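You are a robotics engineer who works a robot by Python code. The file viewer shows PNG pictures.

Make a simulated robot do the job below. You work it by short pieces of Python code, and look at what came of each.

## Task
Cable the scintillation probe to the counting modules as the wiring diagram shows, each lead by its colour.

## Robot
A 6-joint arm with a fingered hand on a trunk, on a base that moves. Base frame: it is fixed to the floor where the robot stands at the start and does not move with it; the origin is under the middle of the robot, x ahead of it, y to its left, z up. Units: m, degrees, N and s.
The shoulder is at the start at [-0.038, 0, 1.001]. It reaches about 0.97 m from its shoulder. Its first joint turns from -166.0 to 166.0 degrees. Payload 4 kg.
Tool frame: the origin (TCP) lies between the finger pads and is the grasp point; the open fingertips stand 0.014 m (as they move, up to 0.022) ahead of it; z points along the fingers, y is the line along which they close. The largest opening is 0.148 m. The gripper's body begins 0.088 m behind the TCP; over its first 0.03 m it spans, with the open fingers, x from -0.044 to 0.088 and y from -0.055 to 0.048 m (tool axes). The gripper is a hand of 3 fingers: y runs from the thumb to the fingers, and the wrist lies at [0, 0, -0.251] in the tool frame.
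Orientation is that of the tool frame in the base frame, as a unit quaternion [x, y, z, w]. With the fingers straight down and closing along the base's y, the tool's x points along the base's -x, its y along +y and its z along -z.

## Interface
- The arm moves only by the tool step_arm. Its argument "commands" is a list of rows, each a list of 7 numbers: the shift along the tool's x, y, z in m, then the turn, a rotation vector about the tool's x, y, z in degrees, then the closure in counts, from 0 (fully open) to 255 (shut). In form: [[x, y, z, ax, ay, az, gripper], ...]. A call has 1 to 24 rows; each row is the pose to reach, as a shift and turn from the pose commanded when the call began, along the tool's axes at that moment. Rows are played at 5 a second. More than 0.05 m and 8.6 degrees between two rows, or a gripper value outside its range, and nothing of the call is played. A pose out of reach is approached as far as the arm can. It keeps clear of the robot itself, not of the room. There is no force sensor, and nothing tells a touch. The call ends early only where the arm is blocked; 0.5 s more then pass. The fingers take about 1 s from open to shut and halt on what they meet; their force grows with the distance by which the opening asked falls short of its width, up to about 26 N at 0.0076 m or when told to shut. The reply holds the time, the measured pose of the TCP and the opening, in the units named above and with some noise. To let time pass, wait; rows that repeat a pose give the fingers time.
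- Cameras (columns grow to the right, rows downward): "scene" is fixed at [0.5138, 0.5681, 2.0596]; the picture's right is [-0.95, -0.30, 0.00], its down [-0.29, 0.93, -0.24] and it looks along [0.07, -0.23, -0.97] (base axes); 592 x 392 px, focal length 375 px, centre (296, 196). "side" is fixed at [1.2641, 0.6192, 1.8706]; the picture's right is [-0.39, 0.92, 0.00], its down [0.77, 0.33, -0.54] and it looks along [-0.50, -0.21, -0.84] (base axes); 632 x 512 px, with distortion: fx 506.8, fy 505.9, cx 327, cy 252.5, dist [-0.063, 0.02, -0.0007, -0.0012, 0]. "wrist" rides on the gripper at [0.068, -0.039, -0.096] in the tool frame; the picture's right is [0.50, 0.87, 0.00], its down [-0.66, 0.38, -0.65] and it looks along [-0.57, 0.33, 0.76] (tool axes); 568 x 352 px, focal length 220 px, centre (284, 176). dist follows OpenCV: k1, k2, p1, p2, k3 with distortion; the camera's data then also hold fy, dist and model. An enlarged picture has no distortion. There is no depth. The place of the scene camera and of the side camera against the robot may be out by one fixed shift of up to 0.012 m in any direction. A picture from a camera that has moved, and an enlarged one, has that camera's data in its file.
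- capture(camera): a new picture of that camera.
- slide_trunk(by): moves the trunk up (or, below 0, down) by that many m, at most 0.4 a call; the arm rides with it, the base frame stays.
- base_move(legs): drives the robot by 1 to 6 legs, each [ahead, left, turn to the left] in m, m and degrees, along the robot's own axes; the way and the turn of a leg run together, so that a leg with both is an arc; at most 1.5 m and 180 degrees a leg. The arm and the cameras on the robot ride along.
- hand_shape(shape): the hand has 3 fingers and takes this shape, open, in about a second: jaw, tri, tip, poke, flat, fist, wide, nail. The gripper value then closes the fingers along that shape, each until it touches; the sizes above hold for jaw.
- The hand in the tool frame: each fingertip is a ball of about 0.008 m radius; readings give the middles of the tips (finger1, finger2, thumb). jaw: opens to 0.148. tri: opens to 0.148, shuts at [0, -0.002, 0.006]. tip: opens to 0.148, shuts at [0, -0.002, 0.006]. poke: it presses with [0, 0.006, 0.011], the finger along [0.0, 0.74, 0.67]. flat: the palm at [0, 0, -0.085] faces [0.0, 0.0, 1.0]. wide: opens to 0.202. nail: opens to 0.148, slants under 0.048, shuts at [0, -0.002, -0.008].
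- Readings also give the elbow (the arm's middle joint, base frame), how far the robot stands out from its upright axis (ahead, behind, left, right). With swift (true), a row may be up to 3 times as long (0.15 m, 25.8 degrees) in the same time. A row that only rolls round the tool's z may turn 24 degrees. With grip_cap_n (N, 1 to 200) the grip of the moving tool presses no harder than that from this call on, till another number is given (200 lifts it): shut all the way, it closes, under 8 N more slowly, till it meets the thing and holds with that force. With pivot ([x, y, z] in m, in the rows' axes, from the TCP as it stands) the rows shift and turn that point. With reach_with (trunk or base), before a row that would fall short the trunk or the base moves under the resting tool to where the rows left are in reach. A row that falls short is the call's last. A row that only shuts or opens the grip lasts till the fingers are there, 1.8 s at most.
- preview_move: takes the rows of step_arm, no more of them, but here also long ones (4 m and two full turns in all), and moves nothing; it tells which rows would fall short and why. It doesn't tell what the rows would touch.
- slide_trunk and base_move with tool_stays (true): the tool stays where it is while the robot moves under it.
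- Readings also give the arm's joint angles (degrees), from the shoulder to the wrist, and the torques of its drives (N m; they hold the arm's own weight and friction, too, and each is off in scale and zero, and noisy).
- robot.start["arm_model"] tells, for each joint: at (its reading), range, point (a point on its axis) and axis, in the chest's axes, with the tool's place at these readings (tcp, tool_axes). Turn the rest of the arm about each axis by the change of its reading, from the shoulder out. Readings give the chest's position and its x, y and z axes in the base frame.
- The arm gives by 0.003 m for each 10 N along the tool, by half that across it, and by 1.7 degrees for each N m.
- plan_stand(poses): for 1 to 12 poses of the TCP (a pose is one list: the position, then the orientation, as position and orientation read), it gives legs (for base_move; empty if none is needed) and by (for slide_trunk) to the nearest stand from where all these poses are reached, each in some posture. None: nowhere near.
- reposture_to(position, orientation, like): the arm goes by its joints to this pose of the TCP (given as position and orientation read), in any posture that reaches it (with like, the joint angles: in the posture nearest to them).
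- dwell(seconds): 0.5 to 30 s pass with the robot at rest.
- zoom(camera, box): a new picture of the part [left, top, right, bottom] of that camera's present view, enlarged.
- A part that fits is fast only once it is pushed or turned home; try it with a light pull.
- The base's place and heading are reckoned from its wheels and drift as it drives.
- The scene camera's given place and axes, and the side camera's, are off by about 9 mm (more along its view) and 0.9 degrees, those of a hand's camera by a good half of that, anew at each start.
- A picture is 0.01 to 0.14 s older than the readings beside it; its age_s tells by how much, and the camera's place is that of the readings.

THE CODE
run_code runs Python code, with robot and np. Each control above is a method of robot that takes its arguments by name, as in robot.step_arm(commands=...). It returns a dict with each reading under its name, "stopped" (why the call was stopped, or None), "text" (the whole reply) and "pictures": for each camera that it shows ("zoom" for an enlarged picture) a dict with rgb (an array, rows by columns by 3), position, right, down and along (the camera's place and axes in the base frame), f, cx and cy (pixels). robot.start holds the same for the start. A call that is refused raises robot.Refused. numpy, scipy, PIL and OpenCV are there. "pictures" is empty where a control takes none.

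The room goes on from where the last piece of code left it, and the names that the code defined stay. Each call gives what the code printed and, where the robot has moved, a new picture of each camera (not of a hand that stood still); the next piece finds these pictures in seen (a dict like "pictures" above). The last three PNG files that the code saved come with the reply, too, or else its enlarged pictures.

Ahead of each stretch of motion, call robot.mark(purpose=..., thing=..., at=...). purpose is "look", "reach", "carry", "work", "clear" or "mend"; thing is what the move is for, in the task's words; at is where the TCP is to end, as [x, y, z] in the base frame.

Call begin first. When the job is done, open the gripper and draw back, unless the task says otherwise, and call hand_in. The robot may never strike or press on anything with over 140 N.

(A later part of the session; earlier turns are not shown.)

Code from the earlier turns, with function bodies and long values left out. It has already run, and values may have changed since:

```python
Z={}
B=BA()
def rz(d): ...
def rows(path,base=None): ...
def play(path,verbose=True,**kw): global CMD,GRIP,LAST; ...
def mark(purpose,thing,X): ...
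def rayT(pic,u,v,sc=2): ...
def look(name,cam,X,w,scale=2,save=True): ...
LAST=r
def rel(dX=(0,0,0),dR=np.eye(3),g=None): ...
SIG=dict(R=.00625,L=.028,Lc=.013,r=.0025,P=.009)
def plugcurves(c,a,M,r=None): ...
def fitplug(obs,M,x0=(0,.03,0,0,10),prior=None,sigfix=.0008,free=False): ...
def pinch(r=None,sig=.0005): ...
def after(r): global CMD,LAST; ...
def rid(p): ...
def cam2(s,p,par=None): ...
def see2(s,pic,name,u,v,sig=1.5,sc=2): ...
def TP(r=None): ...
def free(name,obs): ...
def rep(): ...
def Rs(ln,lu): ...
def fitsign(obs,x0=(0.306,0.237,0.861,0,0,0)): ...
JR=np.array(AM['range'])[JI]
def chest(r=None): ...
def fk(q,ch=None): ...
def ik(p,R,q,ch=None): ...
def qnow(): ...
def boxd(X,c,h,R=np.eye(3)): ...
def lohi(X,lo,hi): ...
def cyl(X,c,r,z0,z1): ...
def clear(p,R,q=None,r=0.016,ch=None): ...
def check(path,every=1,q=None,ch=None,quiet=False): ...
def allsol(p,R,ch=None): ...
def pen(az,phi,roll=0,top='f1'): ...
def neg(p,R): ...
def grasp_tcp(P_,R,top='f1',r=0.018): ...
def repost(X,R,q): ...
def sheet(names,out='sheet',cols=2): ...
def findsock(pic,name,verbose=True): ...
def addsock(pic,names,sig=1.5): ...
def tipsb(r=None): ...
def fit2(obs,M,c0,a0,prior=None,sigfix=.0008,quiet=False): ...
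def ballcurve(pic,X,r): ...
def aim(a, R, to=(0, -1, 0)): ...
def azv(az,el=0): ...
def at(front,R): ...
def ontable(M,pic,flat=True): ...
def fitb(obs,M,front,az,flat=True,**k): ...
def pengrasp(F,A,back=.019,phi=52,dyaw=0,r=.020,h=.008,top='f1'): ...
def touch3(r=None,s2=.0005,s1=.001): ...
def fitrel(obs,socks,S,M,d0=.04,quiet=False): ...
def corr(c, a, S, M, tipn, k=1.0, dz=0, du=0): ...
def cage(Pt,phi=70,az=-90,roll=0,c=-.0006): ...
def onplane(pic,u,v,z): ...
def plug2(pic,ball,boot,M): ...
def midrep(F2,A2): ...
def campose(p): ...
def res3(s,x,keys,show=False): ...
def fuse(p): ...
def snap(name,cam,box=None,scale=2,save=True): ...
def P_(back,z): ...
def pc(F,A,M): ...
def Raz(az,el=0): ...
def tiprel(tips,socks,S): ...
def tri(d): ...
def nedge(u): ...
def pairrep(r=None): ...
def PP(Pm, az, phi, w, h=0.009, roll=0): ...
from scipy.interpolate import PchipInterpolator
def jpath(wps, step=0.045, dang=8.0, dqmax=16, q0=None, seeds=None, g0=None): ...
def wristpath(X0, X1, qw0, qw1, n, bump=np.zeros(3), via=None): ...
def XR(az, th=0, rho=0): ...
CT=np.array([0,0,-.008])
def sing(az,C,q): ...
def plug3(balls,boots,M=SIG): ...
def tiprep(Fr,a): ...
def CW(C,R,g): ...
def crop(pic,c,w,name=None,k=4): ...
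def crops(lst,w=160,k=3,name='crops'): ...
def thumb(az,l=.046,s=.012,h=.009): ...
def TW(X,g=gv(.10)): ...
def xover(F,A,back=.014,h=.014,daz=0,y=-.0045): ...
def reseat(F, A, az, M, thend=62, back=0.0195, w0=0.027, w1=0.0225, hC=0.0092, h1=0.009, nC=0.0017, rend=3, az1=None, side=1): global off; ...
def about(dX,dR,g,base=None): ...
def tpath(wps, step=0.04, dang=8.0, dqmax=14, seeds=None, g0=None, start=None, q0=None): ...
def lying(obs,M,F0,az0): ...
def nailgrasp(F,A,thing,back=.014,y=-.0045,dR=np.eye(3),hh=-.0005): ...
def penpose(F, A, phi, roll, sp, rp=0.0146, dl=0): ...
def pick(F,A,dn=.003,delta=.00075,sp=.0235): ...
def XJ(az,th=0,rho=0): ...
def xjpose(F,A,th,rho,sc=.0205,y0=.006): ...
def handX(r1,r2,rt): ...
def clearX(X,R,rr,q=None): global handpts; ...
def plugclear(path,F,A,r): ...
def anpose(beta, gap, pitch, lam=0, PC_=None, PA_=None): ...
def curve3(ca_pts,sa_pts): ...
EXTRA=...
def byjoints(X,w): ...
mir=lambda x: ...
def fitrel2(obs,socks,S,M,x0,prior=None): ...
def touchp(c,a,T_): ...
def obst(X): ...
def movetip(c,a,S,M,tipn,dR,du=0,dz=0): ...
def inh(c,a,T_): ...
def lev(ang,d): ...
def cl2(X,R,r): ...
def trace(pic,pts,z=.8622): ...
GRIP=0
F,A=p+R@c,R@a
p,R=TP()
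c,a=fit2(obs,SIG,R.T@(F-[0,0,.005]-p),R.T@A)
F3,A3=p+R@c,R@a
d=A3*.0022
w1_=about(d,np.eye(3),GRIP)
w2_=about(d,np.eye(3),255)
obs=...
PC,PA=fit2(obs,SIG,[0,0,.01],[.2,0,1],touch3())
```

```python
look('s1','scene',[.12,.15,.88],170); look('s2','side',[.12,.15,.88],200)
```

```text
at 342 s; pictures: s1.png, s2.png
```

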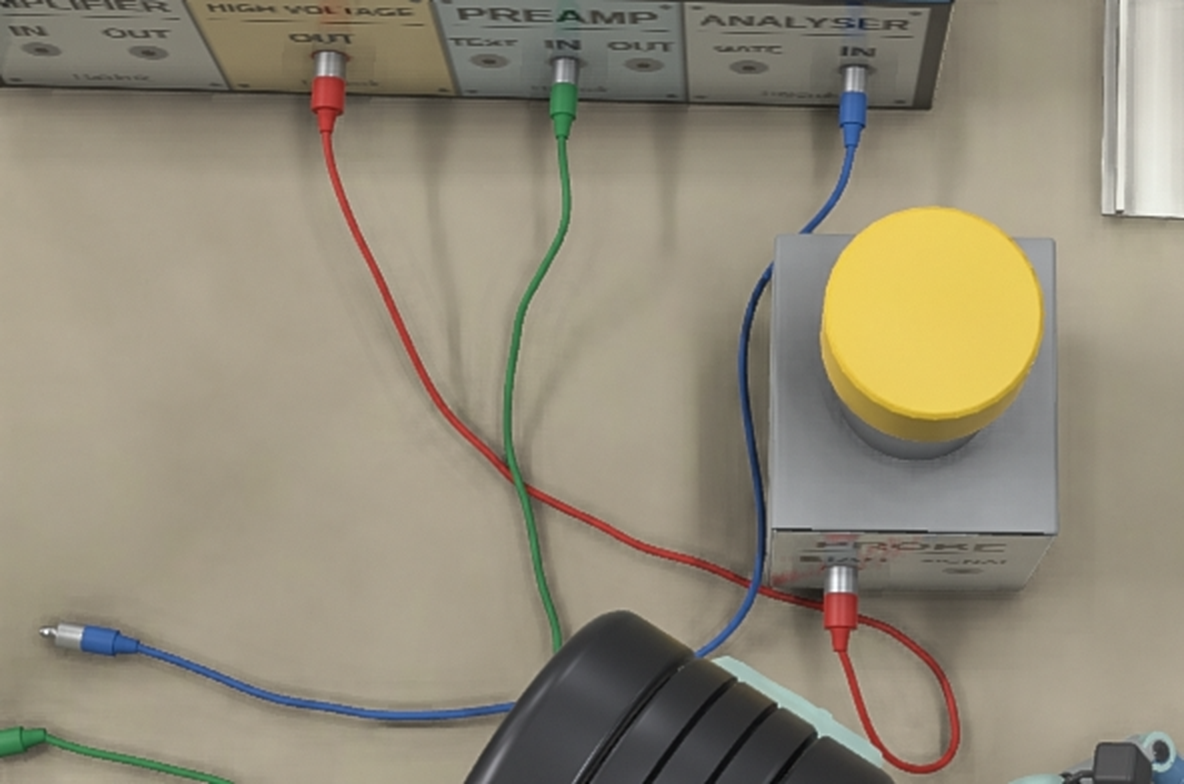

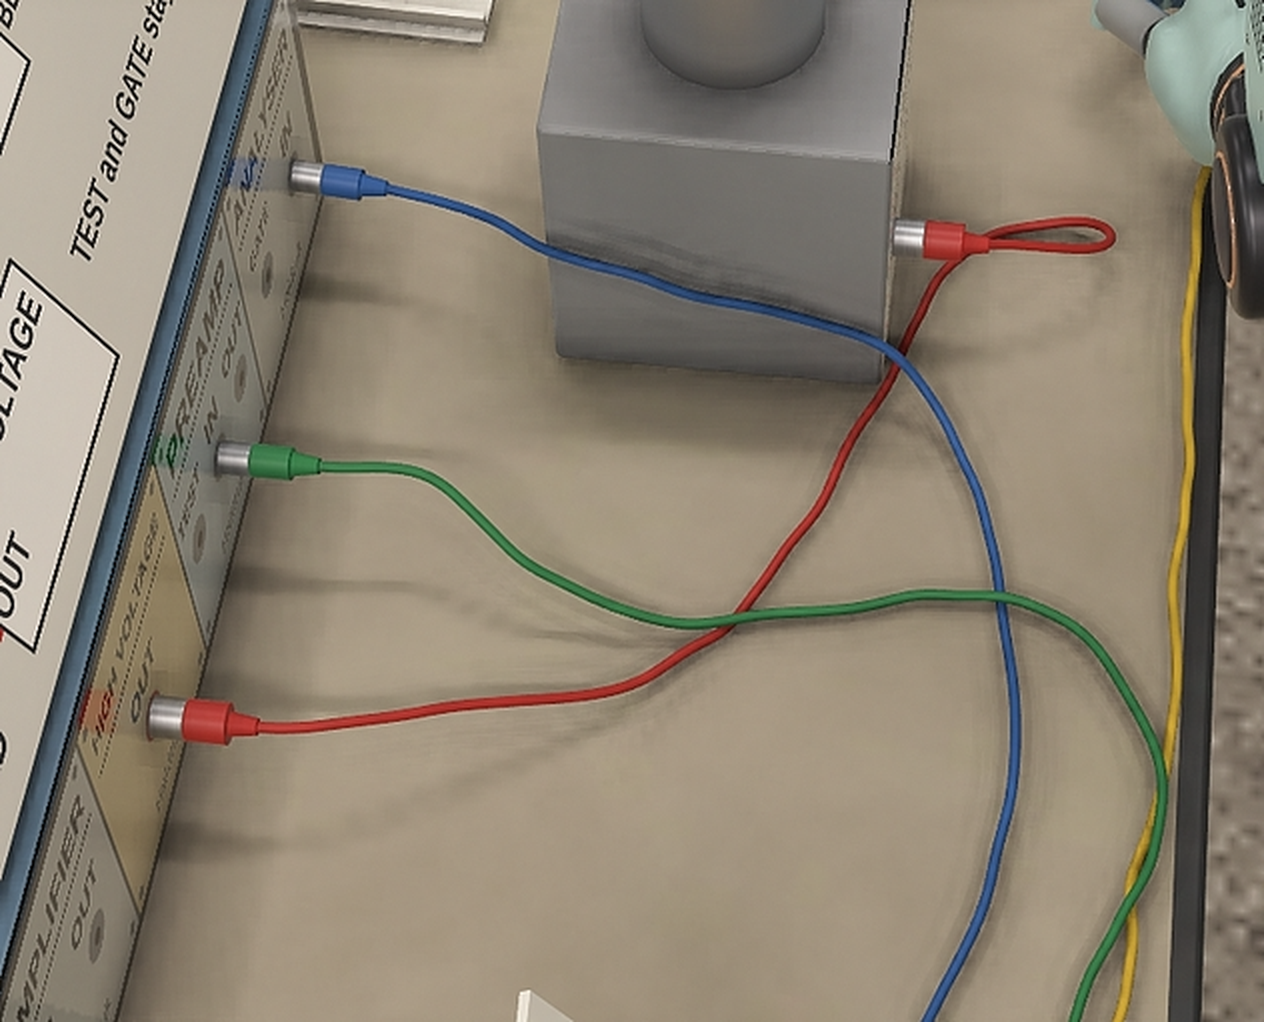

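```python
def dens(pts,n=40):
    P_=np.array(pts,float); s=np.r_[0,np.cumsum(np.linalg.norm(np.diff(P_,axis=0),axis=1))]; return PchipInterpolator(s,P_)(np.linspace(0,s[-1],n))
def curve3(pa,A_,pb,B_,n=40):
    RB=[rayT(pb,*uv) for uv in dens(B_,300)]; out=[]
    for uv in dens(A_,n):
        o,d=rayT(pa,*uv); best=None
        for o2,d2 in RB:
            t=np.linalg.lstsq(np.c_[d,-d2],o2-o,rcond=None)[0]; x1=o+d*t[0]; x2=o2+d2*t[1]; e=np.linalg.norm(x1-x2)
            if .855<x1[2]<.96 and (best is None or e<best[0]): best=(e,(x1+x2)/2)
        if best and best[0]<.003: out.append(best[1])
    return np.array(out)
GC=curve3('s2',[(320,466),(400,469),(440,483),(480,520),(530,567),(600,603),(680,623),(750,616),(850,607),(930,594),(1000,596)],'s1',[(562,138),(567,200),(560,243),(540,278),(520,315),(510,380),(508,440),(520,490),(535,560),(555,640)])
BC=curve3('s2',[(388,188),(440,200),(490,216),(545,250),(620,272),(690,294),(780,311),(850,332),(895,352),(935,400)],'s1',[(851,147),(843,185),(825,213),(803,235),(770,268),(750,305),(743,370),(750,440),(760,510),(758,575),(742,618),(700,655)])
print(GC[::4].round(3)); print(BC[::4].round(3))
EXTRA['gcord']=(GC,.0023); EXTRA['bcord']=(BC,.0023)
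SP_=B.X('pre out'); print(SP_)
q=qnow()
for phi in (80,74):
  for roll in (-30,-20,-10,0,10,20,30):
    RI=aim(PA,pen(-90,phi,roll)); XI=SP_-RI@PC
    T=np.array(LAST['fingertips'])@RI.T; 
    qI,e=ik(XI,RI,np.array([20,50,110,0,-70,90.]))
    print(phi,roll,'f1 ang %.0f'%np.degrees(np.arctan2(*(RI@[.866,.5,0])[[2,0]])),RI[:,2].round(2),qI.round(0),{k:v for k,v in clear(XI,RI,qI,.013).items() if v[0]<30})
```

```text
[[0.136 0.038 0.916]
 [0.133 0.065 0.914]
 [0.137 0.089 0.904]
 [0.152 0.111 0.893]
 [0.158 0.134 0.88 ]
 [0.159 0.161 0.87 ]
 [0.155 0.188 0.867]
 [0.148 0.215 0.866]
 [0.14  0.242 0.865]]
[[0.002 0.038 0.913]
 [0.009 0.064 0.916]
 [0.027 0.09  0.929]
 [0.044 0.113 0.935]
 [0.049 0.136 0.935]
 [0.049 0.158 0.927]
 [0.046 0.18  0.918]
 [0.041 0.203 0.908]
 [0.04  0.225 0.899]
 [0.043 0.246 0.888]]
[0.0996 0.     0.9137]
80 -30 f1 ang 121 [ 0.02 -0.97 -0.26] [ 18.  54. 111. -20. -66.  96.] {'table': (6, 'f150'), 'bin': (2, 'f30'), 'probe': (0, 'wrist'), 'green': (-11, 'f270'), 'gcord': (-3, 'f270'), 'bcord': (-2, 'palm')}
80 -20 f1 ang 111 [-0.02 -0.97 -0.26] [ 17.  53. 112. -16. -66.  84.] {'table': (12, 'f150'), 'bin': (2, 'f30'), 'probe': (11, 'wrist'), 'green': (-13, 'f270'), 'gcord': (-3, 'f270'), 'bcord': (2, 'palm')}
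80 -10 f1 ang 101 [-0.07 -0.97 -0.25] [ 15.  53. 112. -11. -67.  73.] {'table': (18, 'f150'), 'bin': (2, 'f30'), 'probe': (18, 'palm'), 'green': (-8, 'f270'), 'gcord': (0, 'f270'), 'bcord': (7, 'palm')}
80 0 f1 ang 91 [-0.11 -0.97 -0.24] [ 14.  54. 112.  -7. -68.  62.] {'table': (24, 'f270'), 'bin': (2, 'f30'), 'probe': (23, 'palm'), 'green': (-2, 'f270'), 'gcord': (-5, 'f270'), 'bcord': (12, 'palm')}
80 10 f1 ang 81 [-0.15 -0.97 -0.22] [ 13.  54. 112.  -3. -70.  51.] {'table': (16, 'f270'), 'bin': (2, 'f30'), 'probe': (27, 'f150'), 'green': (4, 'f270'), 'gcord': (-7, 'f270'), 'bcord': (18, 'palm')}
80 20 f1 ang 71 [-0.18 -0.97 -0.19] [ 11.  55. 112.   0. -72.  41.] {'table': (8, 'f270'), 'bin': (2, 'f30'), 'probe': (28, 'f150'), 'green': (9, 'f270'), 'gcord': (-8, 'f270'), 'bcord': (21, 'palm')}
80 30 f1 ang 61 [-0.21 -0.97 -0.15] [ 10.  57. 112.   3. -75.  30.] {'table': (1, 'f270'), 'bin': (2, 'f30'), 'green': (13, 'f270'), 'gcord': (-8, 'f270'), 'bcord': (24, 'palm')}
74 -30 f1 ang 122 [ 0.03 -0.97 -0.26] [ 18.  54. 111. -20. -66.  96.] {'table': (5, 'f150'), 'bin': (2, 'f30'), 'probe': (-1, 'wrist'), 'green': (-11, 'f270'), 'gcord': (-3, 'f270'), 'bcord': (-2, 'palm')}
74 -20 f1 ang 112 [-0.02 -0.97 -0.26] [ 17.  53. 112. -16. -66.  85.] {'table': (11, 'f150'), 'bin': (2, 'f30'), 'probe': (11, 'wrist'), 'green': (-14, 'f270'), 'gcord': (-4, 'f270'), 'bcord': (2, 'palm')}
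74 -10 f1 ang 102 [-0.06 -0.97 -0.25] [ 15.  53. 112. -11. -67.  74.] {'table': (18, 'f150'), 'bin': (2, 'f30'), 'probe': (18, 'palm'), 'green': (-9, 'f270'), 'gcord': (0, 'f270'), 'bcord': (6, 'palm')}
74 0 f1 ang 92 [-0.11 -0.97 -0.24] [ 14.  54. 112.  -7. -68.  63.] {'table': (25, 'f270'), 'bin': (2, 'f30'), 'probe': (22, 'palm'), 'green': (-3, 'f270'), 'gcord': (-5, 'f270'), 'bcord': (12, 'palm')}
74 10 f1 ang 82 [-0.15 -0.97 -0.22] [ 13.  54. 112.  -3. -70.  52.] {'table': (16, 'f270'), 'bin': (2, 'f30'), 'probe': (27, 'f150'), 'green': (4, 'f270'), 'gcord': (-7, 'f270'), 'bcord': (17, 'palm')}
74 20 f1 ang 72 [-0.18 -0.97 -0.19] [ 11.  55. 112.   0. -72.  41.] {'table': (8, 'f270'), 'bin': (2, 'f30'), 'probe': (28, 'f150'), 'green': (9, 'f270'), 'gcord': (-8, 'f270'), 'bcord': (21, 'palm')}
74 30 f1 ang 62 [-0.21 -0.97 -0.15] [ 10.  57. 112.   3. -75.  31.] {'table': (1, 'f270'), 'bin': (2, 'f30'), 'green': (13, 'f270'), 'gcord': (-8, 'f270'), 'bcord': (23, 'palm')}
at 342 s; pictures: none, as the robot has not moved
```

```python
RI=aim(PA,pen(-90,80,13)); XI=SP_+[0,SIG['P']+.008,0]-RI@PC
NE=np.array([0,.002,.002])
def PR(az,pitch,roll):  # hand pointing az, pitched down, rolled about its own axis
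    return pen(az,90-pitch,0)@rz(-roll)
def rollof(R):
    z=R[:,2]; lt=np.cross([0,0,1],z); lt/=np.linalg.norm(lt); up=np.cross(z,lt); v=R@[.866,.5,0]; return np.degrees(np.arctan2(z[1],z[0])),np.degrees(-np.arcsin(z[2])),90-np.degrees(np.arctan2(v@up,v@lt))
print(rollof(TP()[1]),rollof(RI),rollof(PR(200,30,10)))
wps=[([-.215,.335,.905],PR(192,29,-8),255),([-.262,.312,.925],PR(196,30,8),255),([-.19,.305,1.0],PR(203,40,12),255),([-.04,.29,1.05],PR(218,52,12),255),([.088,.21,1.01],PR(250,42,12),255),
     (XI+[-.004,.075,.028],PR(260,22,11),255),(XI+NE,RI,255)]
path=tpath(wps,step=.033,dang=7.5,dqmax=10)
check(path,every=2)
```

```text
(np.float64(-173.24506653948674), np.float64(28.57920564561775), np.float64(-33.50255880309521)) (np.float64(-99.41602600757354), np.float64(11.95386986616742), np.float64(13.565036850177563)) (np.float64(-159.99999999999997), np.float64(30.000000000000018), np.float64(9.99927221917261))
0 [-0.177  0.363  0.889] [ 33.  47. 132.  48. -62.  96.] dq 4 
2 [-0.198  0.346  0.898] [ 36.  46. 130.  44. -59.  79.] dq 8 
4 [-0.228  0.328  0.909] [ 39.  44. 126.  39. -54.  63.] dq 8 
6 [-0.26   0.311  0.931] [ 43.  41. 122.  35. -46.  46.] dq 9 
8 [-0.217  0.307  0.98 ] [ 42.  29. 127.  37. -34.  38.] dq 6 
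10 [-0.161  0.303  1.015] [ 39.  19. 132.  46. -25.  25.] dq 9 
12 [-0.108  0.298  1.036] [ 34.  11. 134.  64. -18.   5.] dq 10 
14 [-0.047  0.291  1.05 ] [ 29.   5. 137.  81. -13. -12.] dq 7 
16 [0.009 0.275 1.045] [ 22.   3. 141.  67. -15.   0.] dq 10 
18 [0.041 0.26  1.037] [ 17.   4. 144.  47. -18.  17.] dq 10 
20 [0.067 0.243 1.028] [ 15.   7. 145.  27. -22.  33.] dq 10 BAD
21 [0.078 0.231 1.022] [ 15.   8. 145.  17. -25.  40.] dq 10 BAD
22 [0.087 0.214 1.012] [ 16.  12. 145.   7. -30.  47.] dq 10 
24 [0.092 0.161 0.978] [ 16.  26. 140.  -2. -49.  50.] dq 10 
26 [0.094 0.105 0.945] [ 16.  41. 131.  -5. -65.  51.] dq 7 
28 [0.097 0.043 0.922] [ 13.  52. 119.  -3. -73.  49.] dq 7 
29 [0.098 0.029 0.918] [ 13.  54. 116.  -3. -73.  48.] dq 3 
rows 30 max dq 10 {'table': (5, 'f150', 0), 'bin': (21, 'f30', 29), 'diag': (45, 'f30', 29), 'probe': (1, 'f150', 24), 'sign': (228, 'cam', 24), 'green': (5, 'f270', 29), 'gcord': (-8, 'f270', 28), 'blue': (45, 'f150', 29), 'bcord': (-5, 'f150', 26)}
at 342 s; pictures: none, as the robot has not moved
```

```python
print(JR)
def BJ(X,w,g=255):
    m=byjoints(X,w); print(np.array(X),m[2].round(0),np.round(rollof(m[1]),0)); return (m[0],m[1],g),m[2]
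ww=[BJ([-.19,.305,.995],[34,-34,40]),BJ([-.05,.29,1.045],[30,-20,36]),BJ([.085,.235,1.035],[14,-22,42]),BJ([.112,.15,.985],[0,-46,49])]
wps=[([-.215,.335,.905],PR(192,29,-8),255),([-.262,.312,.925],PR(196,30,8),255)]+[w[0] for w in ww]+[(XI+[.004,.06,.024],PR(261,19,12),255),(XI+NE,RI,255)]
path=tpath(wps,step=.033,dang=7.5,dqmax=10,seeds={2+i:w[1] for i,w in enumerate(ww)})
check(path,every=2)
for i in range(20,len(path)):
    print(i,path[i][0].round(3),{k:v for k,v in clear(path[i][0],path[i][1],None,.013).items() if v[0]<20})
```

```text
[[-164.  164.]
 [ -84.  118.]
 [   2.  147.]
 [-164.  164.]
 [-115.  115.]
 [-172.  172.]]
[-0.19   0.305  0.995] [ 41.  25. 131.  34. -34.  40.] [-156.   37.   10.]
[-0.05   0.29   1.045] [ 31.   6. 143.  30. -20.  36.] [-137.   44.   10.]
[0.085 0.235 1.035] [ 16.   5. 146.  14. -22.  42.] [-113.   45.   12.]
[0.112 0.15  0.985] [ 13.  25. 139.   0. -46.  49.] [-103.   34.   13.]
0 [-0.177  0.363  0.888] [ 33.  47. 132.  48. -62.  96.] dq 4 
2 [-0.197  0.347  0.897] [ 36.  46. 130.  44. -59.  80.] dq 8 
4 [-0.225  0.33   0.908] [ 39.  44. 126.  40. -55.  64.] dq 8 
6 [-0.262  0.312  0.926] [ 43.  43. 121.  35. -48.  48.] dq 8 
8 [-0.22   0.307  0.973] [ 42.  31. 128.  34. -38.  42.] dq 5 
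10 [-0.167  0.303  1.008] [ 39.  21. 134.  34. -31.  39.] dq 5 
12 [-0.109  0.298  1.033] [ 36.  12. 139.  32. -23.  37.] dq 4 
14 [-0.047  0.29   1.045] [ 31.   6. 143.  30. -20.  36.] dq 3 
16 [0.014 0.273 1.043] [ 24.   3. 146.  25. -20.  38.] dq 4 BAD
17 [0.044 0.262 1.041] [ 20.   3. 147.  21. -21.  39.] dq 4 BAD
18 [0.072 0.247 1.038] [ 17.   4. 147.  17. -21.  41.] dq 4 BAD
20 [0.103 0.198 1.017] [ 13.  13. 143.   7. -30.  46.] dq 7 
22 [0.112 0.145 0.982] [ 13.  26. 139.  -0. -48.  49.] dq 9 
24 [0.104 0.1   0.948] [ 14.  41. 131.  -5. -67.  50.] dq 9 
26 [0.099 0.042 0.922] [ 13.  52. 119.  -3. -73.  48.] dq 6 
27 [0.098 0.029 0.918] [ 13.  54. 116.  -3. -73.  48.] dq 3 
rows 28 max dq 10 {'table': (5, 'f150', 0), 'bin': (21, 'f30', 27), 'diag': (45, 'f30', 27), 'probe': (6, 'f150', 25), 'sign': (210, 'cam', 21), 'green': (5, 'f270', 27), 'gcord': (-7, 'f270', 26), 'blue': (45, 'f150', 27), 'bcord': (-1, 'f150', 25)}
20 [0.103 0.198 1.017] {}
21 [0.11  0.172 1.   ] {}
22 [0.112 0.145 0.982] {}
23 [0.109 0.124 0.965] {'probe': (16, 'f150')}
24 [0.104 0.1   0.948] {'probe': (10, 'f150'), 'bcord': (2, 'f150')}
25 [0.101 0.072 0.933] {'probe': (6, 'f150'), 'gcord': (-6, 'f270'), 'bcord': (-1, 'f150')}
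26 [0.099 0.042 0.922] {'probe': (12, 'f150'), 'green': (10, 'f270'), 'gcord': (-7, 'f270'), 'bcord': (11, 'f150')}
27 [0.098 0.029 0.918] {'table': (15, 'f270'), 'probe': (18, 'f150'), 'green': (5, 'f270'), 'gcord': (-7, 'f270'), 'bcord': (17, 'palm')}
at 342 s; pictures: none, as the robot has not moved
```

```python
ww=[BJ([-.19,.30,.99],[34,-34,40]),BJ([-.05,.275,1.035],[28,-17,38]),BJ([.085,.215,1.025],[13,-21,43]),BJ([.116,.14,.98],[0,-46,49])]
wps=[([-.215,.335,.905],PR(192,29,-8),255),([-.262,.312,.925],PR(196,30,8),255)]+[w[0] for w in ww]+[(XI+[.011,.055,.022],PR(261,19,12),255),(XI+NE,RI,255)]
path=tpath(wps,step=.033,dang=7.5,dqmax=10,seeds={2+i:w[1] for i,w in enumerate(ww)})
check(path,every=3)
for i in range(10,len(path)):
    print(i,path[i][0].round(3),{k:v for k,v in clear(path[i][0],path[i][1],None,.013).items() if v[0]<25})
```

```text
[-0.19  0.3   0.99] [ 40.  26. 131.  34. -34.  40.] [-156.   38.   11.]
[-0.05   0.275  1.035] [ 31.   8. 140.  28. -17.  38.] [-135.   47.    8.]
[0.085 0.215 1.025] [ 15.   9. 142.  13. -21.  43.] [-112.   46.   12.]
[0.116 0.14  0.98 ] [ 12.  26. 138.   0. -46.  49.] [-102.   33.   12.]
0 [-0.177  0.363  0.889] [ 33.  47. 132.  48. -62.  96.] dq 4 
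3 [-0.21   0.338  0.903] [ 37.  45. 128.  42. -57.  71.] dq 8 
6 [-0.261  0.31   0.929] [ 43.  42. 121.  35. -47.  47.] dq 8 
9 [-0.188  0.3    0.991] [ 40.  26. 131.  34. -34.  40.] dq 5 
12 [-0.099  0.285  1.028] [ 35.  12. 137.  31. -20.  38.] dq 4 
15 [-0.005  0.262  1.034] [ 26.   7. 142.  25. -17.  39.] dq 4 
18 [0.081 0.219 1.026] [ 16.   8. 143.  14. -21.  43.] dq 4 
21 [0.116 0.144 0.982] [ 12.  25. 138.   0. -45.  49.] dq 10 
24 [0.108 0.072 0.933] [ 13.  47. 126.  -4. -70.  49.] dq 7 
26 [0.098 0.029 0.918] [ 13.  54. 116.  -3. -73.  48.] dq 3 
rows 27 max dq 10 {'table': (5, 'f150', 0), 'bin': (21, 'f30', 26), 'diag': (45, 'f30', 26), 'probe': (13, 'f150', 24), 'sign': (207, 'cam', 21), 'green': (5, 'f270', 26), 'gcord': (-7, 'f270', 26), 'blue': (45, 'f150', 26), 'bcord': (4, 'f150', 24)}
10 [-0.159  0.295  1.005] {}
11 [-0.129  0.291  1.018] {}
12 [-0.099  0.285  1.028] {}
13 [-0.068  0.279  1.034] {}
14 [-0.036  0.271  1.035] {}
15 [-0.005  0.262  1.034] {'probe': (23, 'f30')}
16 [0.025 0.251 1.032] {}
17 [0.054 0.237 1.03 ] {}
18 [0.081 0.219 1.026] {'probe': (24, 'f150')}
19 [0.099 0.194 1.016] {}
20 [0.11  0.169 1.   ] {'probe': (22, 'f150')}
21 [0.116 0.144 0.982] {'probe': (24, 'f150')}
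22 [0.115 0.121 0.966] {'probe': (22, 'f150')}
23 [0.112 0.1   0.949] {'probe': (18, 'f150'), 'gcord': (23, 'f270'), 'bcord': (9, 'f150')}
24 [0.108 0.072 0.933] {'probe': (13, 'f150'), 'gcord': (-6, 'f270'), 'bcord': (4, 'f150')}
25 [0.101 0.042 0.922] {'table': (21, 'f270'), 'probe': (14, 'f150'), 'green': (8, 'f270'), 'gcord': (-6, 'f270'), 'bcord': (13, 'f150')}
26 [0.098 0.029 0.918] {'table': (15, 'f270'), 'bin': (21, 'f30'), 'probe': (18, 'f150'), 'green': (5, 'f270'), 'gcord': (-7, 'f270'), 'bcord': (17, 'palm')}
at 342 s; pictures: none, as the robot has not moved
```

```python
pathA=tpath(wps[:2],step=.025,dang=7.5,dqmax=10)
mark('carry','yellow lead',pathA[-1][0])
play(pathA); look('s2','side',[.2,.3,.86],330)
```

```text
t 344.5 stopped None TCP [-0.2636  0.3107  0.9214] z [-0.8295 -0.243  -0.5029] yaz 127.8 w 0.0101
  cmd-meas mm [1.6452 1.3265 3.6   ] deg [-0.1166  0.1654 -0.3641]
  tips [[0.0082, 0.0043, -0.0094], [-0.0122, 0.0061, -0.0082], [-0.0002, -0.0136, -0.0089]] q [43.4, 43.3, 0.0, 120.7, 34.2, -47.6, 47.9] tau [0.43, -22.66, -0.22, -2.86, 0.16, -0.63, 0.06]
at 345 s; pictures: scene, wrist, side, s2.png
```

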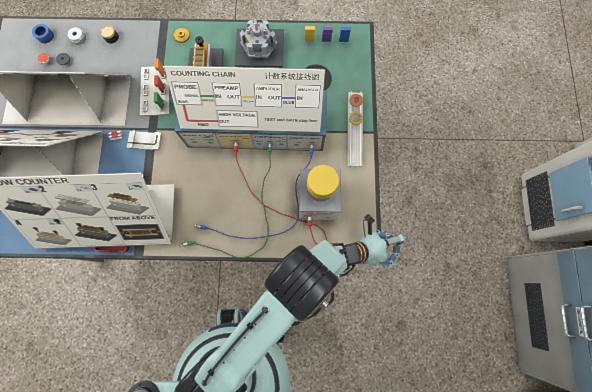

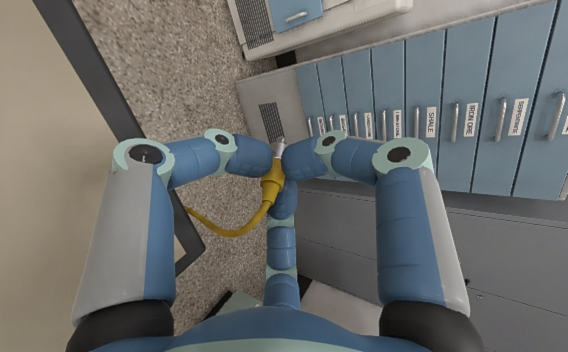

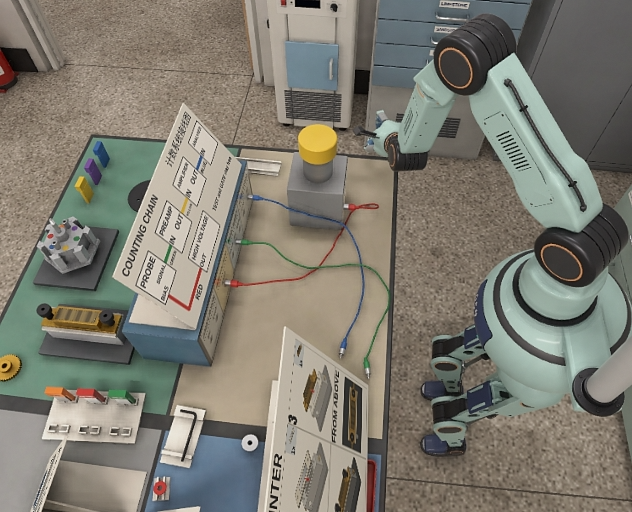

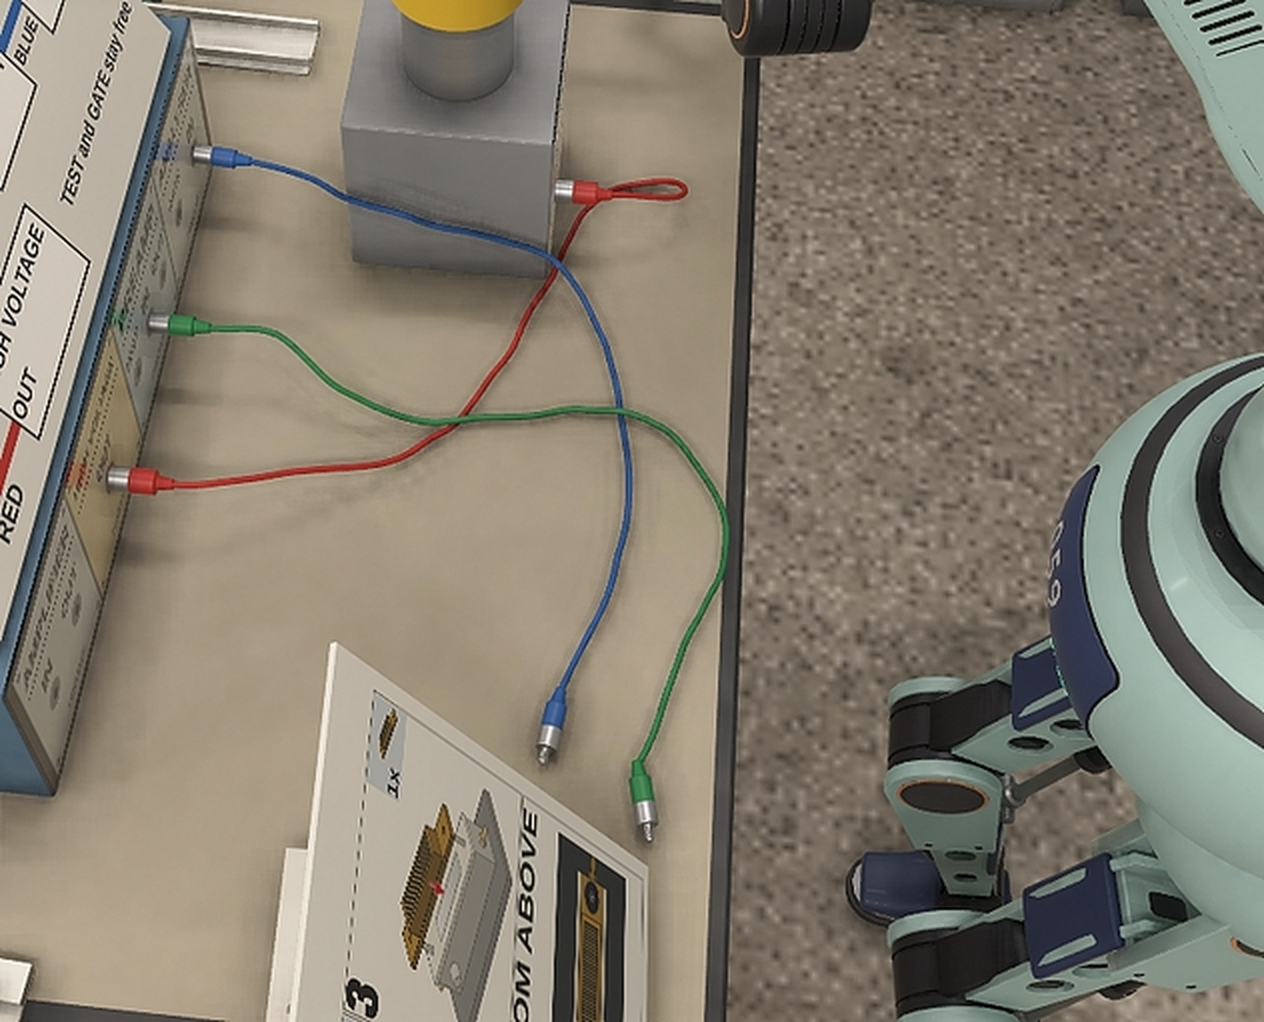

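```python
snap('w1','wrist',[100,120,340,300]); look('s3','scene',[-.2,.36,.7],160); look('s4','side',[-.2,.36,.7],220)
```

```text
at 350 s; pictures: w1.png, s3.png, s4.png
```

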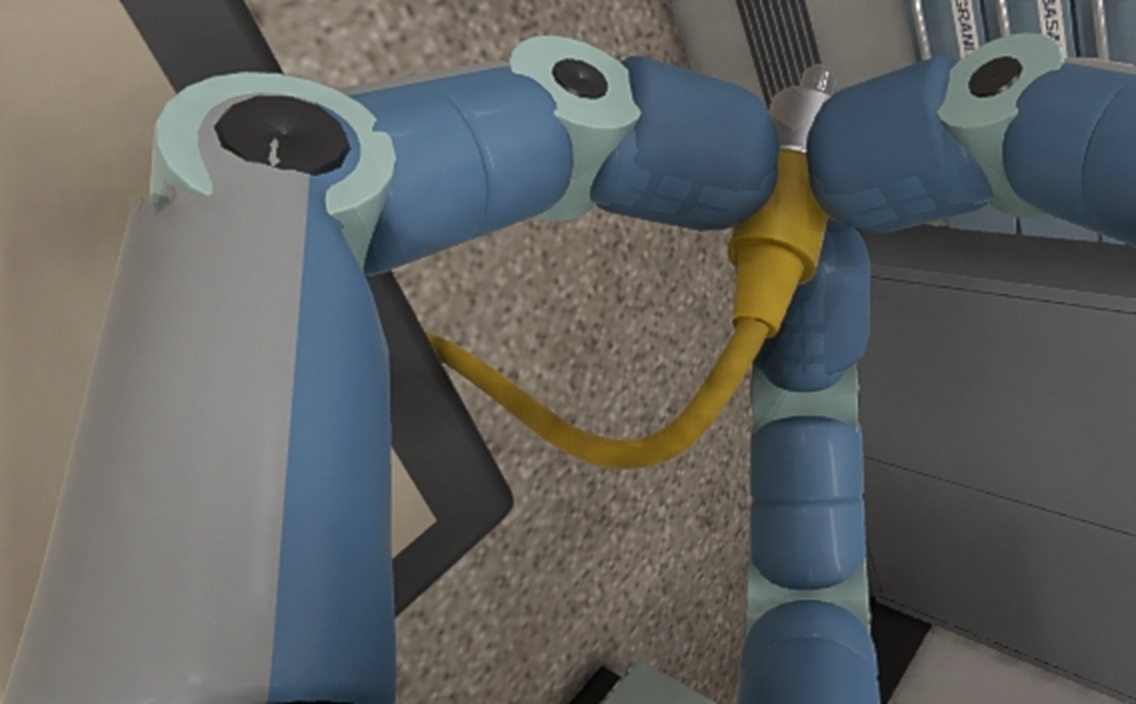

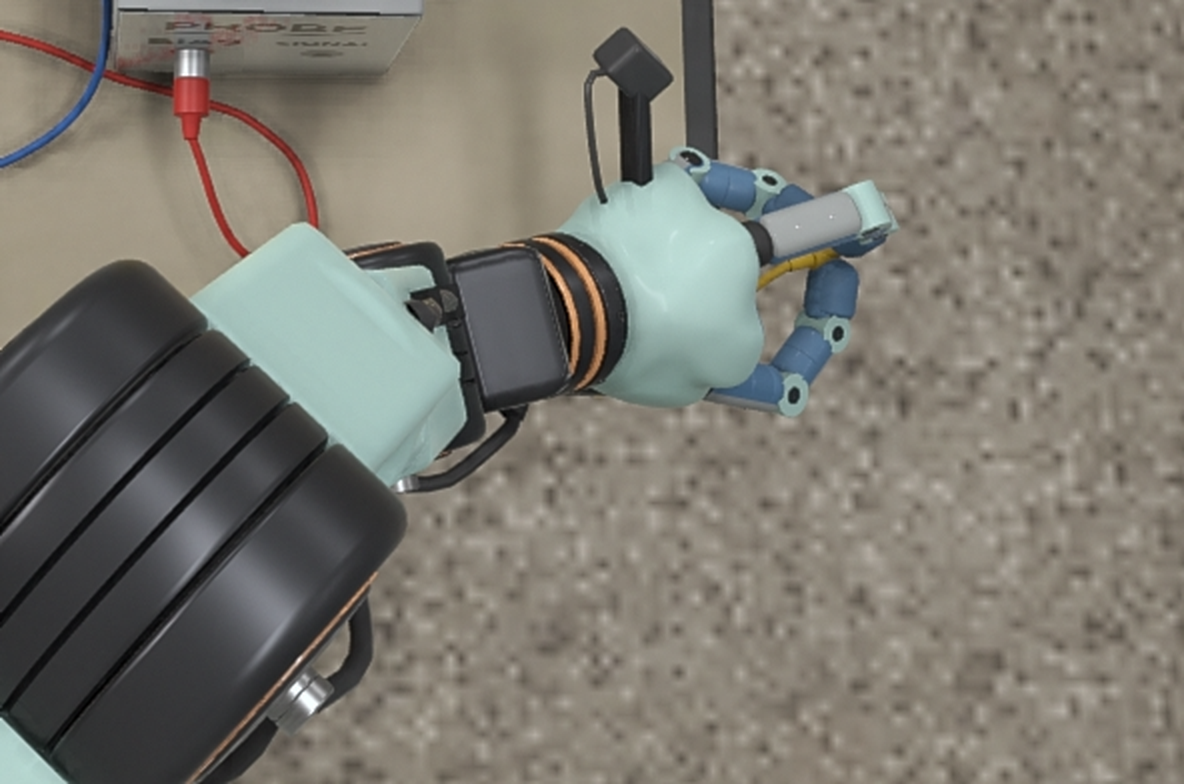

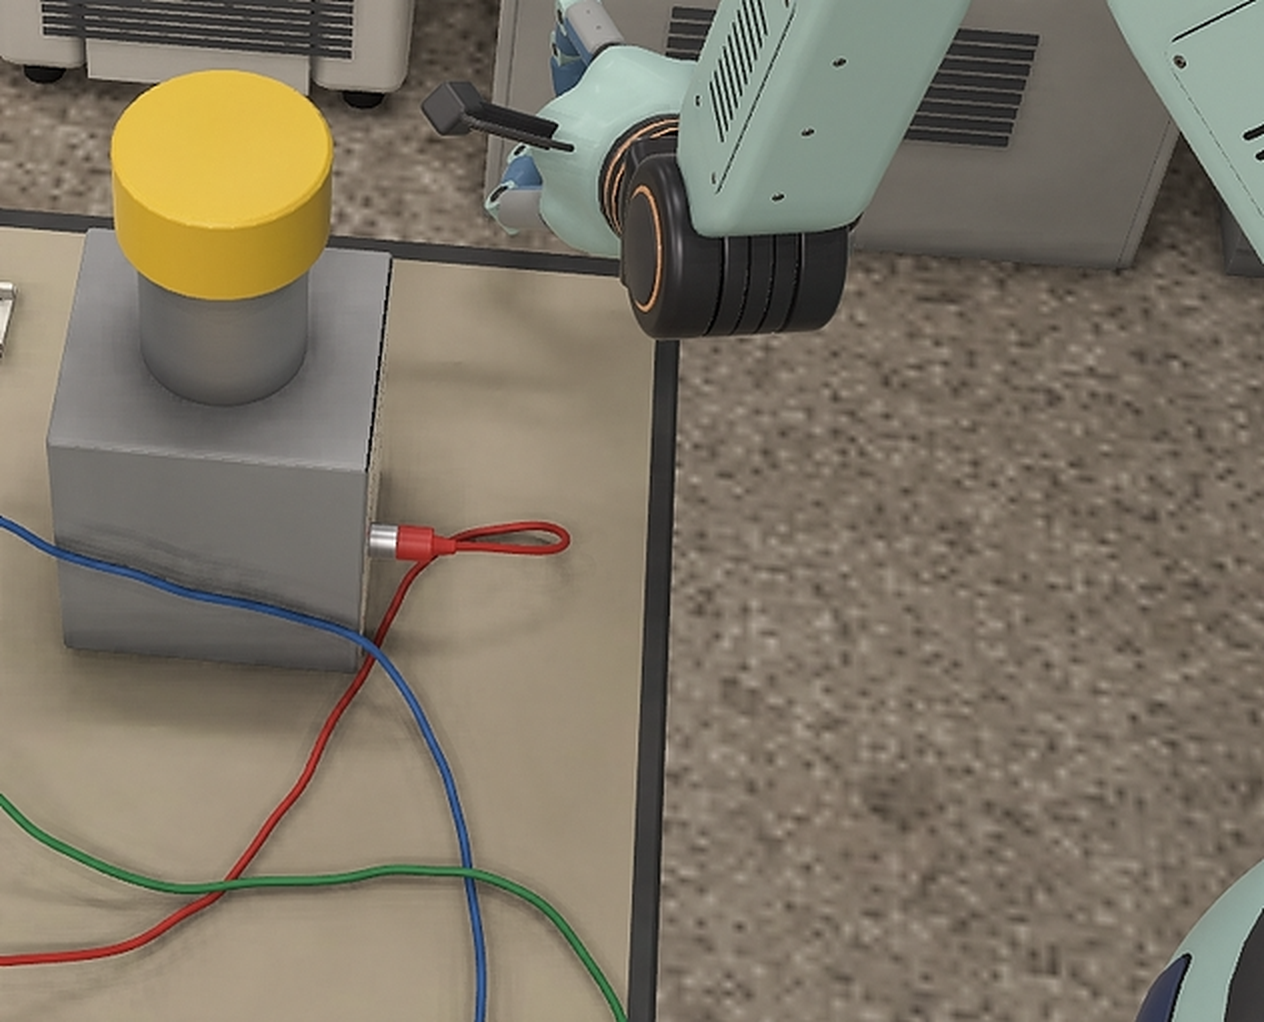

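```python
p,R=TP(); pic=Z['w1']
o,d=rayT('w1',430,338); o2,d2=rayT('w1',540,412); nrm=np.cross(d,d2); nrm/=np.linalg.norm(nrm); print('plane normal',nrm,'cam',o)
for z in (.88,.86,.84,.8,.75): print(z,onplane('w1',430,338,z).round(3))
print('plug rear',(p+R@(PC-PA*.037)).round(3))
print(chest())
for X_,w in (([-.28,.33,1.15],[30,-20,45]),([-.25,.33,1.35],[25,10,45]),([-.15,.31,1.5],[20,35,45]),([.1,.26,1.5],[10,40,48]),([.3,.17,1.47],[0,40,50]),([.2,.15,1.25],[0,10,50])):
    BJ(X_,w)
```

```text
plane normal [ 0.9007  0.4065 -0.1535] cam [-0.1742  0.2638  0.9994]
0.88 [-0.22   0.319  0.88 ]
0.86 [-0.227  0.329  0.86 ]
0.84 [-0.235  0.338  0.84 ]
0.8 [-0.25   0.357  0.8  ]
0.75 [-0.269  0.38   0.75 ]
plug rear [-0.238  0.321  0.928]
(array([0.2242, 0.699 , 1.1558]), array([[ 0.0171,  0.9999,  0.0017],
       [-0.9949,  0.0172, -0.0991],
       [-0.0991,  0.    ,  0.9951]]))
[-0.28  0.33  1.15] [ 53.  12. 123.  30. -20.  45.] [-156.   29.   -3.]
[-0.25  0.33  1.35] [ 59.  -6. 110.  25.  10.  45.] [-146.   26.   -6.]
[-0.15  0.31  1.5 ] [   56. -2411.   977.    20.    35.    45.] [-124.  -45.   17.]
[0.1  0.26 1.5 ] [ -336.  2490. -3497.    10.    40.    48.] [-107.   28.    4.]
[0.3  0.17 1.47] [-368.  -18.   95.    0.   40.   50.] [-80.  33.   9.]
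[0.2  0.15 1.25] [  4. -12. 124.   0.  10.  50.] [-93.  38.  10.]
at 350 s; pictures: none, as the robot has not moved
```

```python
def BJ(X,w,g=255,q0=None,quiet=False):
    q=np.array(qnow() if q0 is None else q0,float).copy(); q[3:]=w; ch=chest(); X=np.array(X,float)
    for it in range(80):
        P_,R_,pts,ax=fk(q,ch); J=np.cross(ax[:3],P_-pts[:3]).T; dq=np.degrees(np.linalg.solve(J,X-P_)); q[:3]+=dq*min(1,8/max(np.abs(dq).max(),1e-9))
    R_=fk(q,ch)[1]
    if not quiet: print(X,q.round(0),np.round(rollof(R_),0))
    return (X,R_,g),q
ww=[BJ([-.285,.312,1.02],[32,-38,46]),BJ([-.285,.31,1.25],[28,-12,46]),BJ([-.27,.30,1.44],[24,12,46]),BJ([-.25,.295,1.475],[22,16,46]),BJ([-.175,.275,1.47],[20,18,46])]
path=tpath([w[0] for w in ww],step=.035,dang=7.5,dqmax=10,seeds={i:w[1] for i,w in enumerate(ww)})
check(path,every=2); pv=robot.preview_move(commands=rows(path)); print(pv['text'][:300])
```

```text
[-0.285  0.312  1.02 ] [ 48.  30. 122.  32. -38.  46.] [-161.   29.    4.]
[-0.285  0.31   1.25 ] [ 54.   5. 117.  28. -12.  46.] [-151.   24.   -6.]
[-0.27  0.3   1.44] [59. -4. 98. 24. 12. 46.] [-144.   19.   -6.]
[-0.25   0.295  1.475] [58. -6. 96. 22. 16. 46.] [-142.   18.   -4.]
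[-0.175  0.275  1.47 ] [ 52. -13. 101.  20.  18.  46.] [-136.   19.   -2.]
0 [-0.268  0.312  0.941] [ 44.  41. 121.  34. -46.  48.] dq 3 
2 [-0.284  0.312  1.006] [ 47.  32. 122.  32. -39.  46.] dq 4 
4 [-0.285  0.312  1.074] [ 49.  23. 123.  31. -32.  46.] dq 4 
6 [-0.285  0.311  1.141] [ 51.  15. 122.  30. -25.  46.] dq 4 
8 [-0.285  0.311  1.209] [ 53.   8. 119.  29. -17.  46.] dq 4 
10 [-0.285  0.309  1.276] [ 55.   3. 115.  28.  -9.  46.] dq 4 
12 [-0.282  0.307  1.344] [ 57.  -1. 109.  27.  -0.  45.] dq 4 
14 [-0.275  0.302  1.411] [ 58.  -3. 102.  25.   8.  46.] dq 4 
16 [-0.254  0.296  1.473] [58. -6. 95. 22. 16. 46.] dq 3 
18 [-0.19   0.279  1.472] [ 53. -12. 100.  20.  18.  46.] dq 3 
19 [-0.175  0.275  1.47 ] [ 52. -13. 101.  20.  18.  46.] dq 1 
rows 20 max dq 5 {'table': (57, 'f270', 0), 'bin': (271, 'cam', 0), 'diag': (285, 'cam', 0), 'probe': (74, 'cam', 0), 'sign': (446, 'fore', 0), 'green': (357, 'wrist', 0), 'gcord': (241, 'wrist', 0), 'blue': (272, 'cam', 0), 'bcord': (183, 'wrist', 0)}
every row is in reach
fingertips at the last pose, as now bent (base frame): [[0.371, 0.359, 1.48], [0.364, 0.369, 1.463], [0.384, 0.359, 1.465]]
at 354 s; pictures: scene, wrist, side
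```

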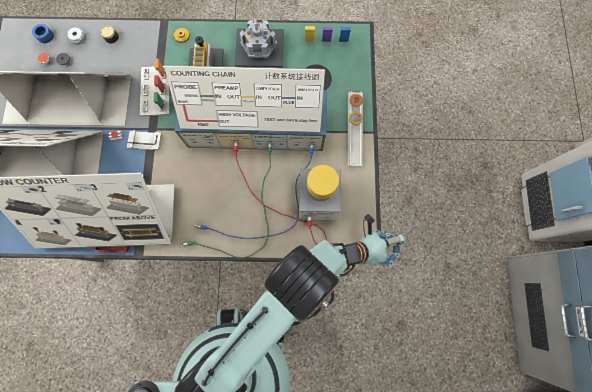

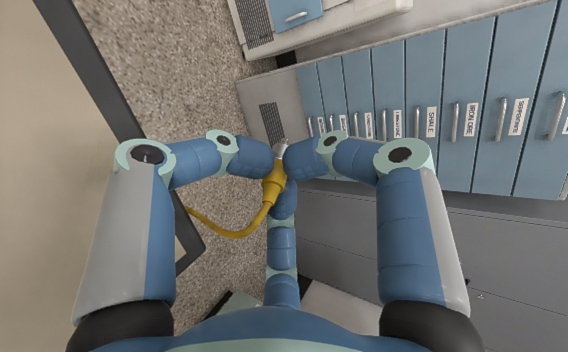

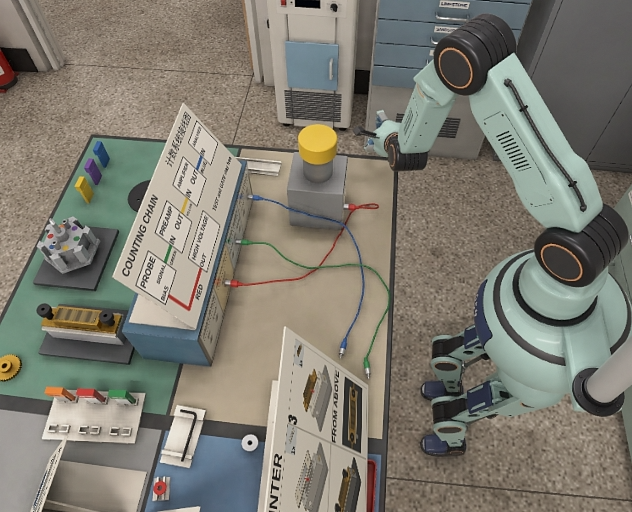

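```python
ww=[BJ([-.285,.312,1.02],[32,-38,46]),BJ([-.285,.305,1.25],[28,-12,46]),BJ([-.275,.29,1.47],[22,14,46])]
path=tpath([w[0] for w in ww],step=.037,dang=7.5,dqmax=10,seeds={i:w[1] for i,w in enumerate(ww)})
q=qnow()
for X_,R_,g_ in path: q,e=ik(X_,R_,q); print(q[4].round(1),end=' ')
mark('mend','yellow lead',path[-1][0])
play(path); look('s4','side',[-.2,.3,1.0],260); look('s3','scene',[-.2,.3,.95],160)
```

```text
[-0.285  0.312  1.02 ] [ 48.  30. 122.  32. -38.  46.] [-161.   29.    4.]
[-0.285  0.305  1.25 ] [ 54.   5. 116.  28. -12.  46.] [-151.   24.   -6.]
[-0.275  0.29   1.47 ] [58. -3. 93. 22. 14. 46.] [-143.   17.   -4.]
-46.3 -42.6 -38.7 -34.7 -30.6 -26.5 -22.3 -18.1 -13.9 -9.6 -5.3 -1.0 3.3 7.6 12.0 14.0 t 358.1 stopped None TCP [-0.2787  0.2857  1.4665] z [-0.7671 -0.5713 -0.2919] yaz 134.7 w 0.0102
  cmd-meas mm [3.6838 4.2733 3.5   ] deg [0.1108 0.2459 0.0156]
  tips [[0.009, 0.0055, -0.009], [-0.0108, 0.0058, -0.0093], [-0.0002, -0.0127, -0.0087]] q [58.4, -2.0, 0.0, 92.8, 22.3, 13.9, 46.0] tau [-0.2, -12.61, -0.37, -6.33, 0.23, -0.79, 0.12]
at 360 s; pictures: scene, wrist, side, s4.png, s3.png
```

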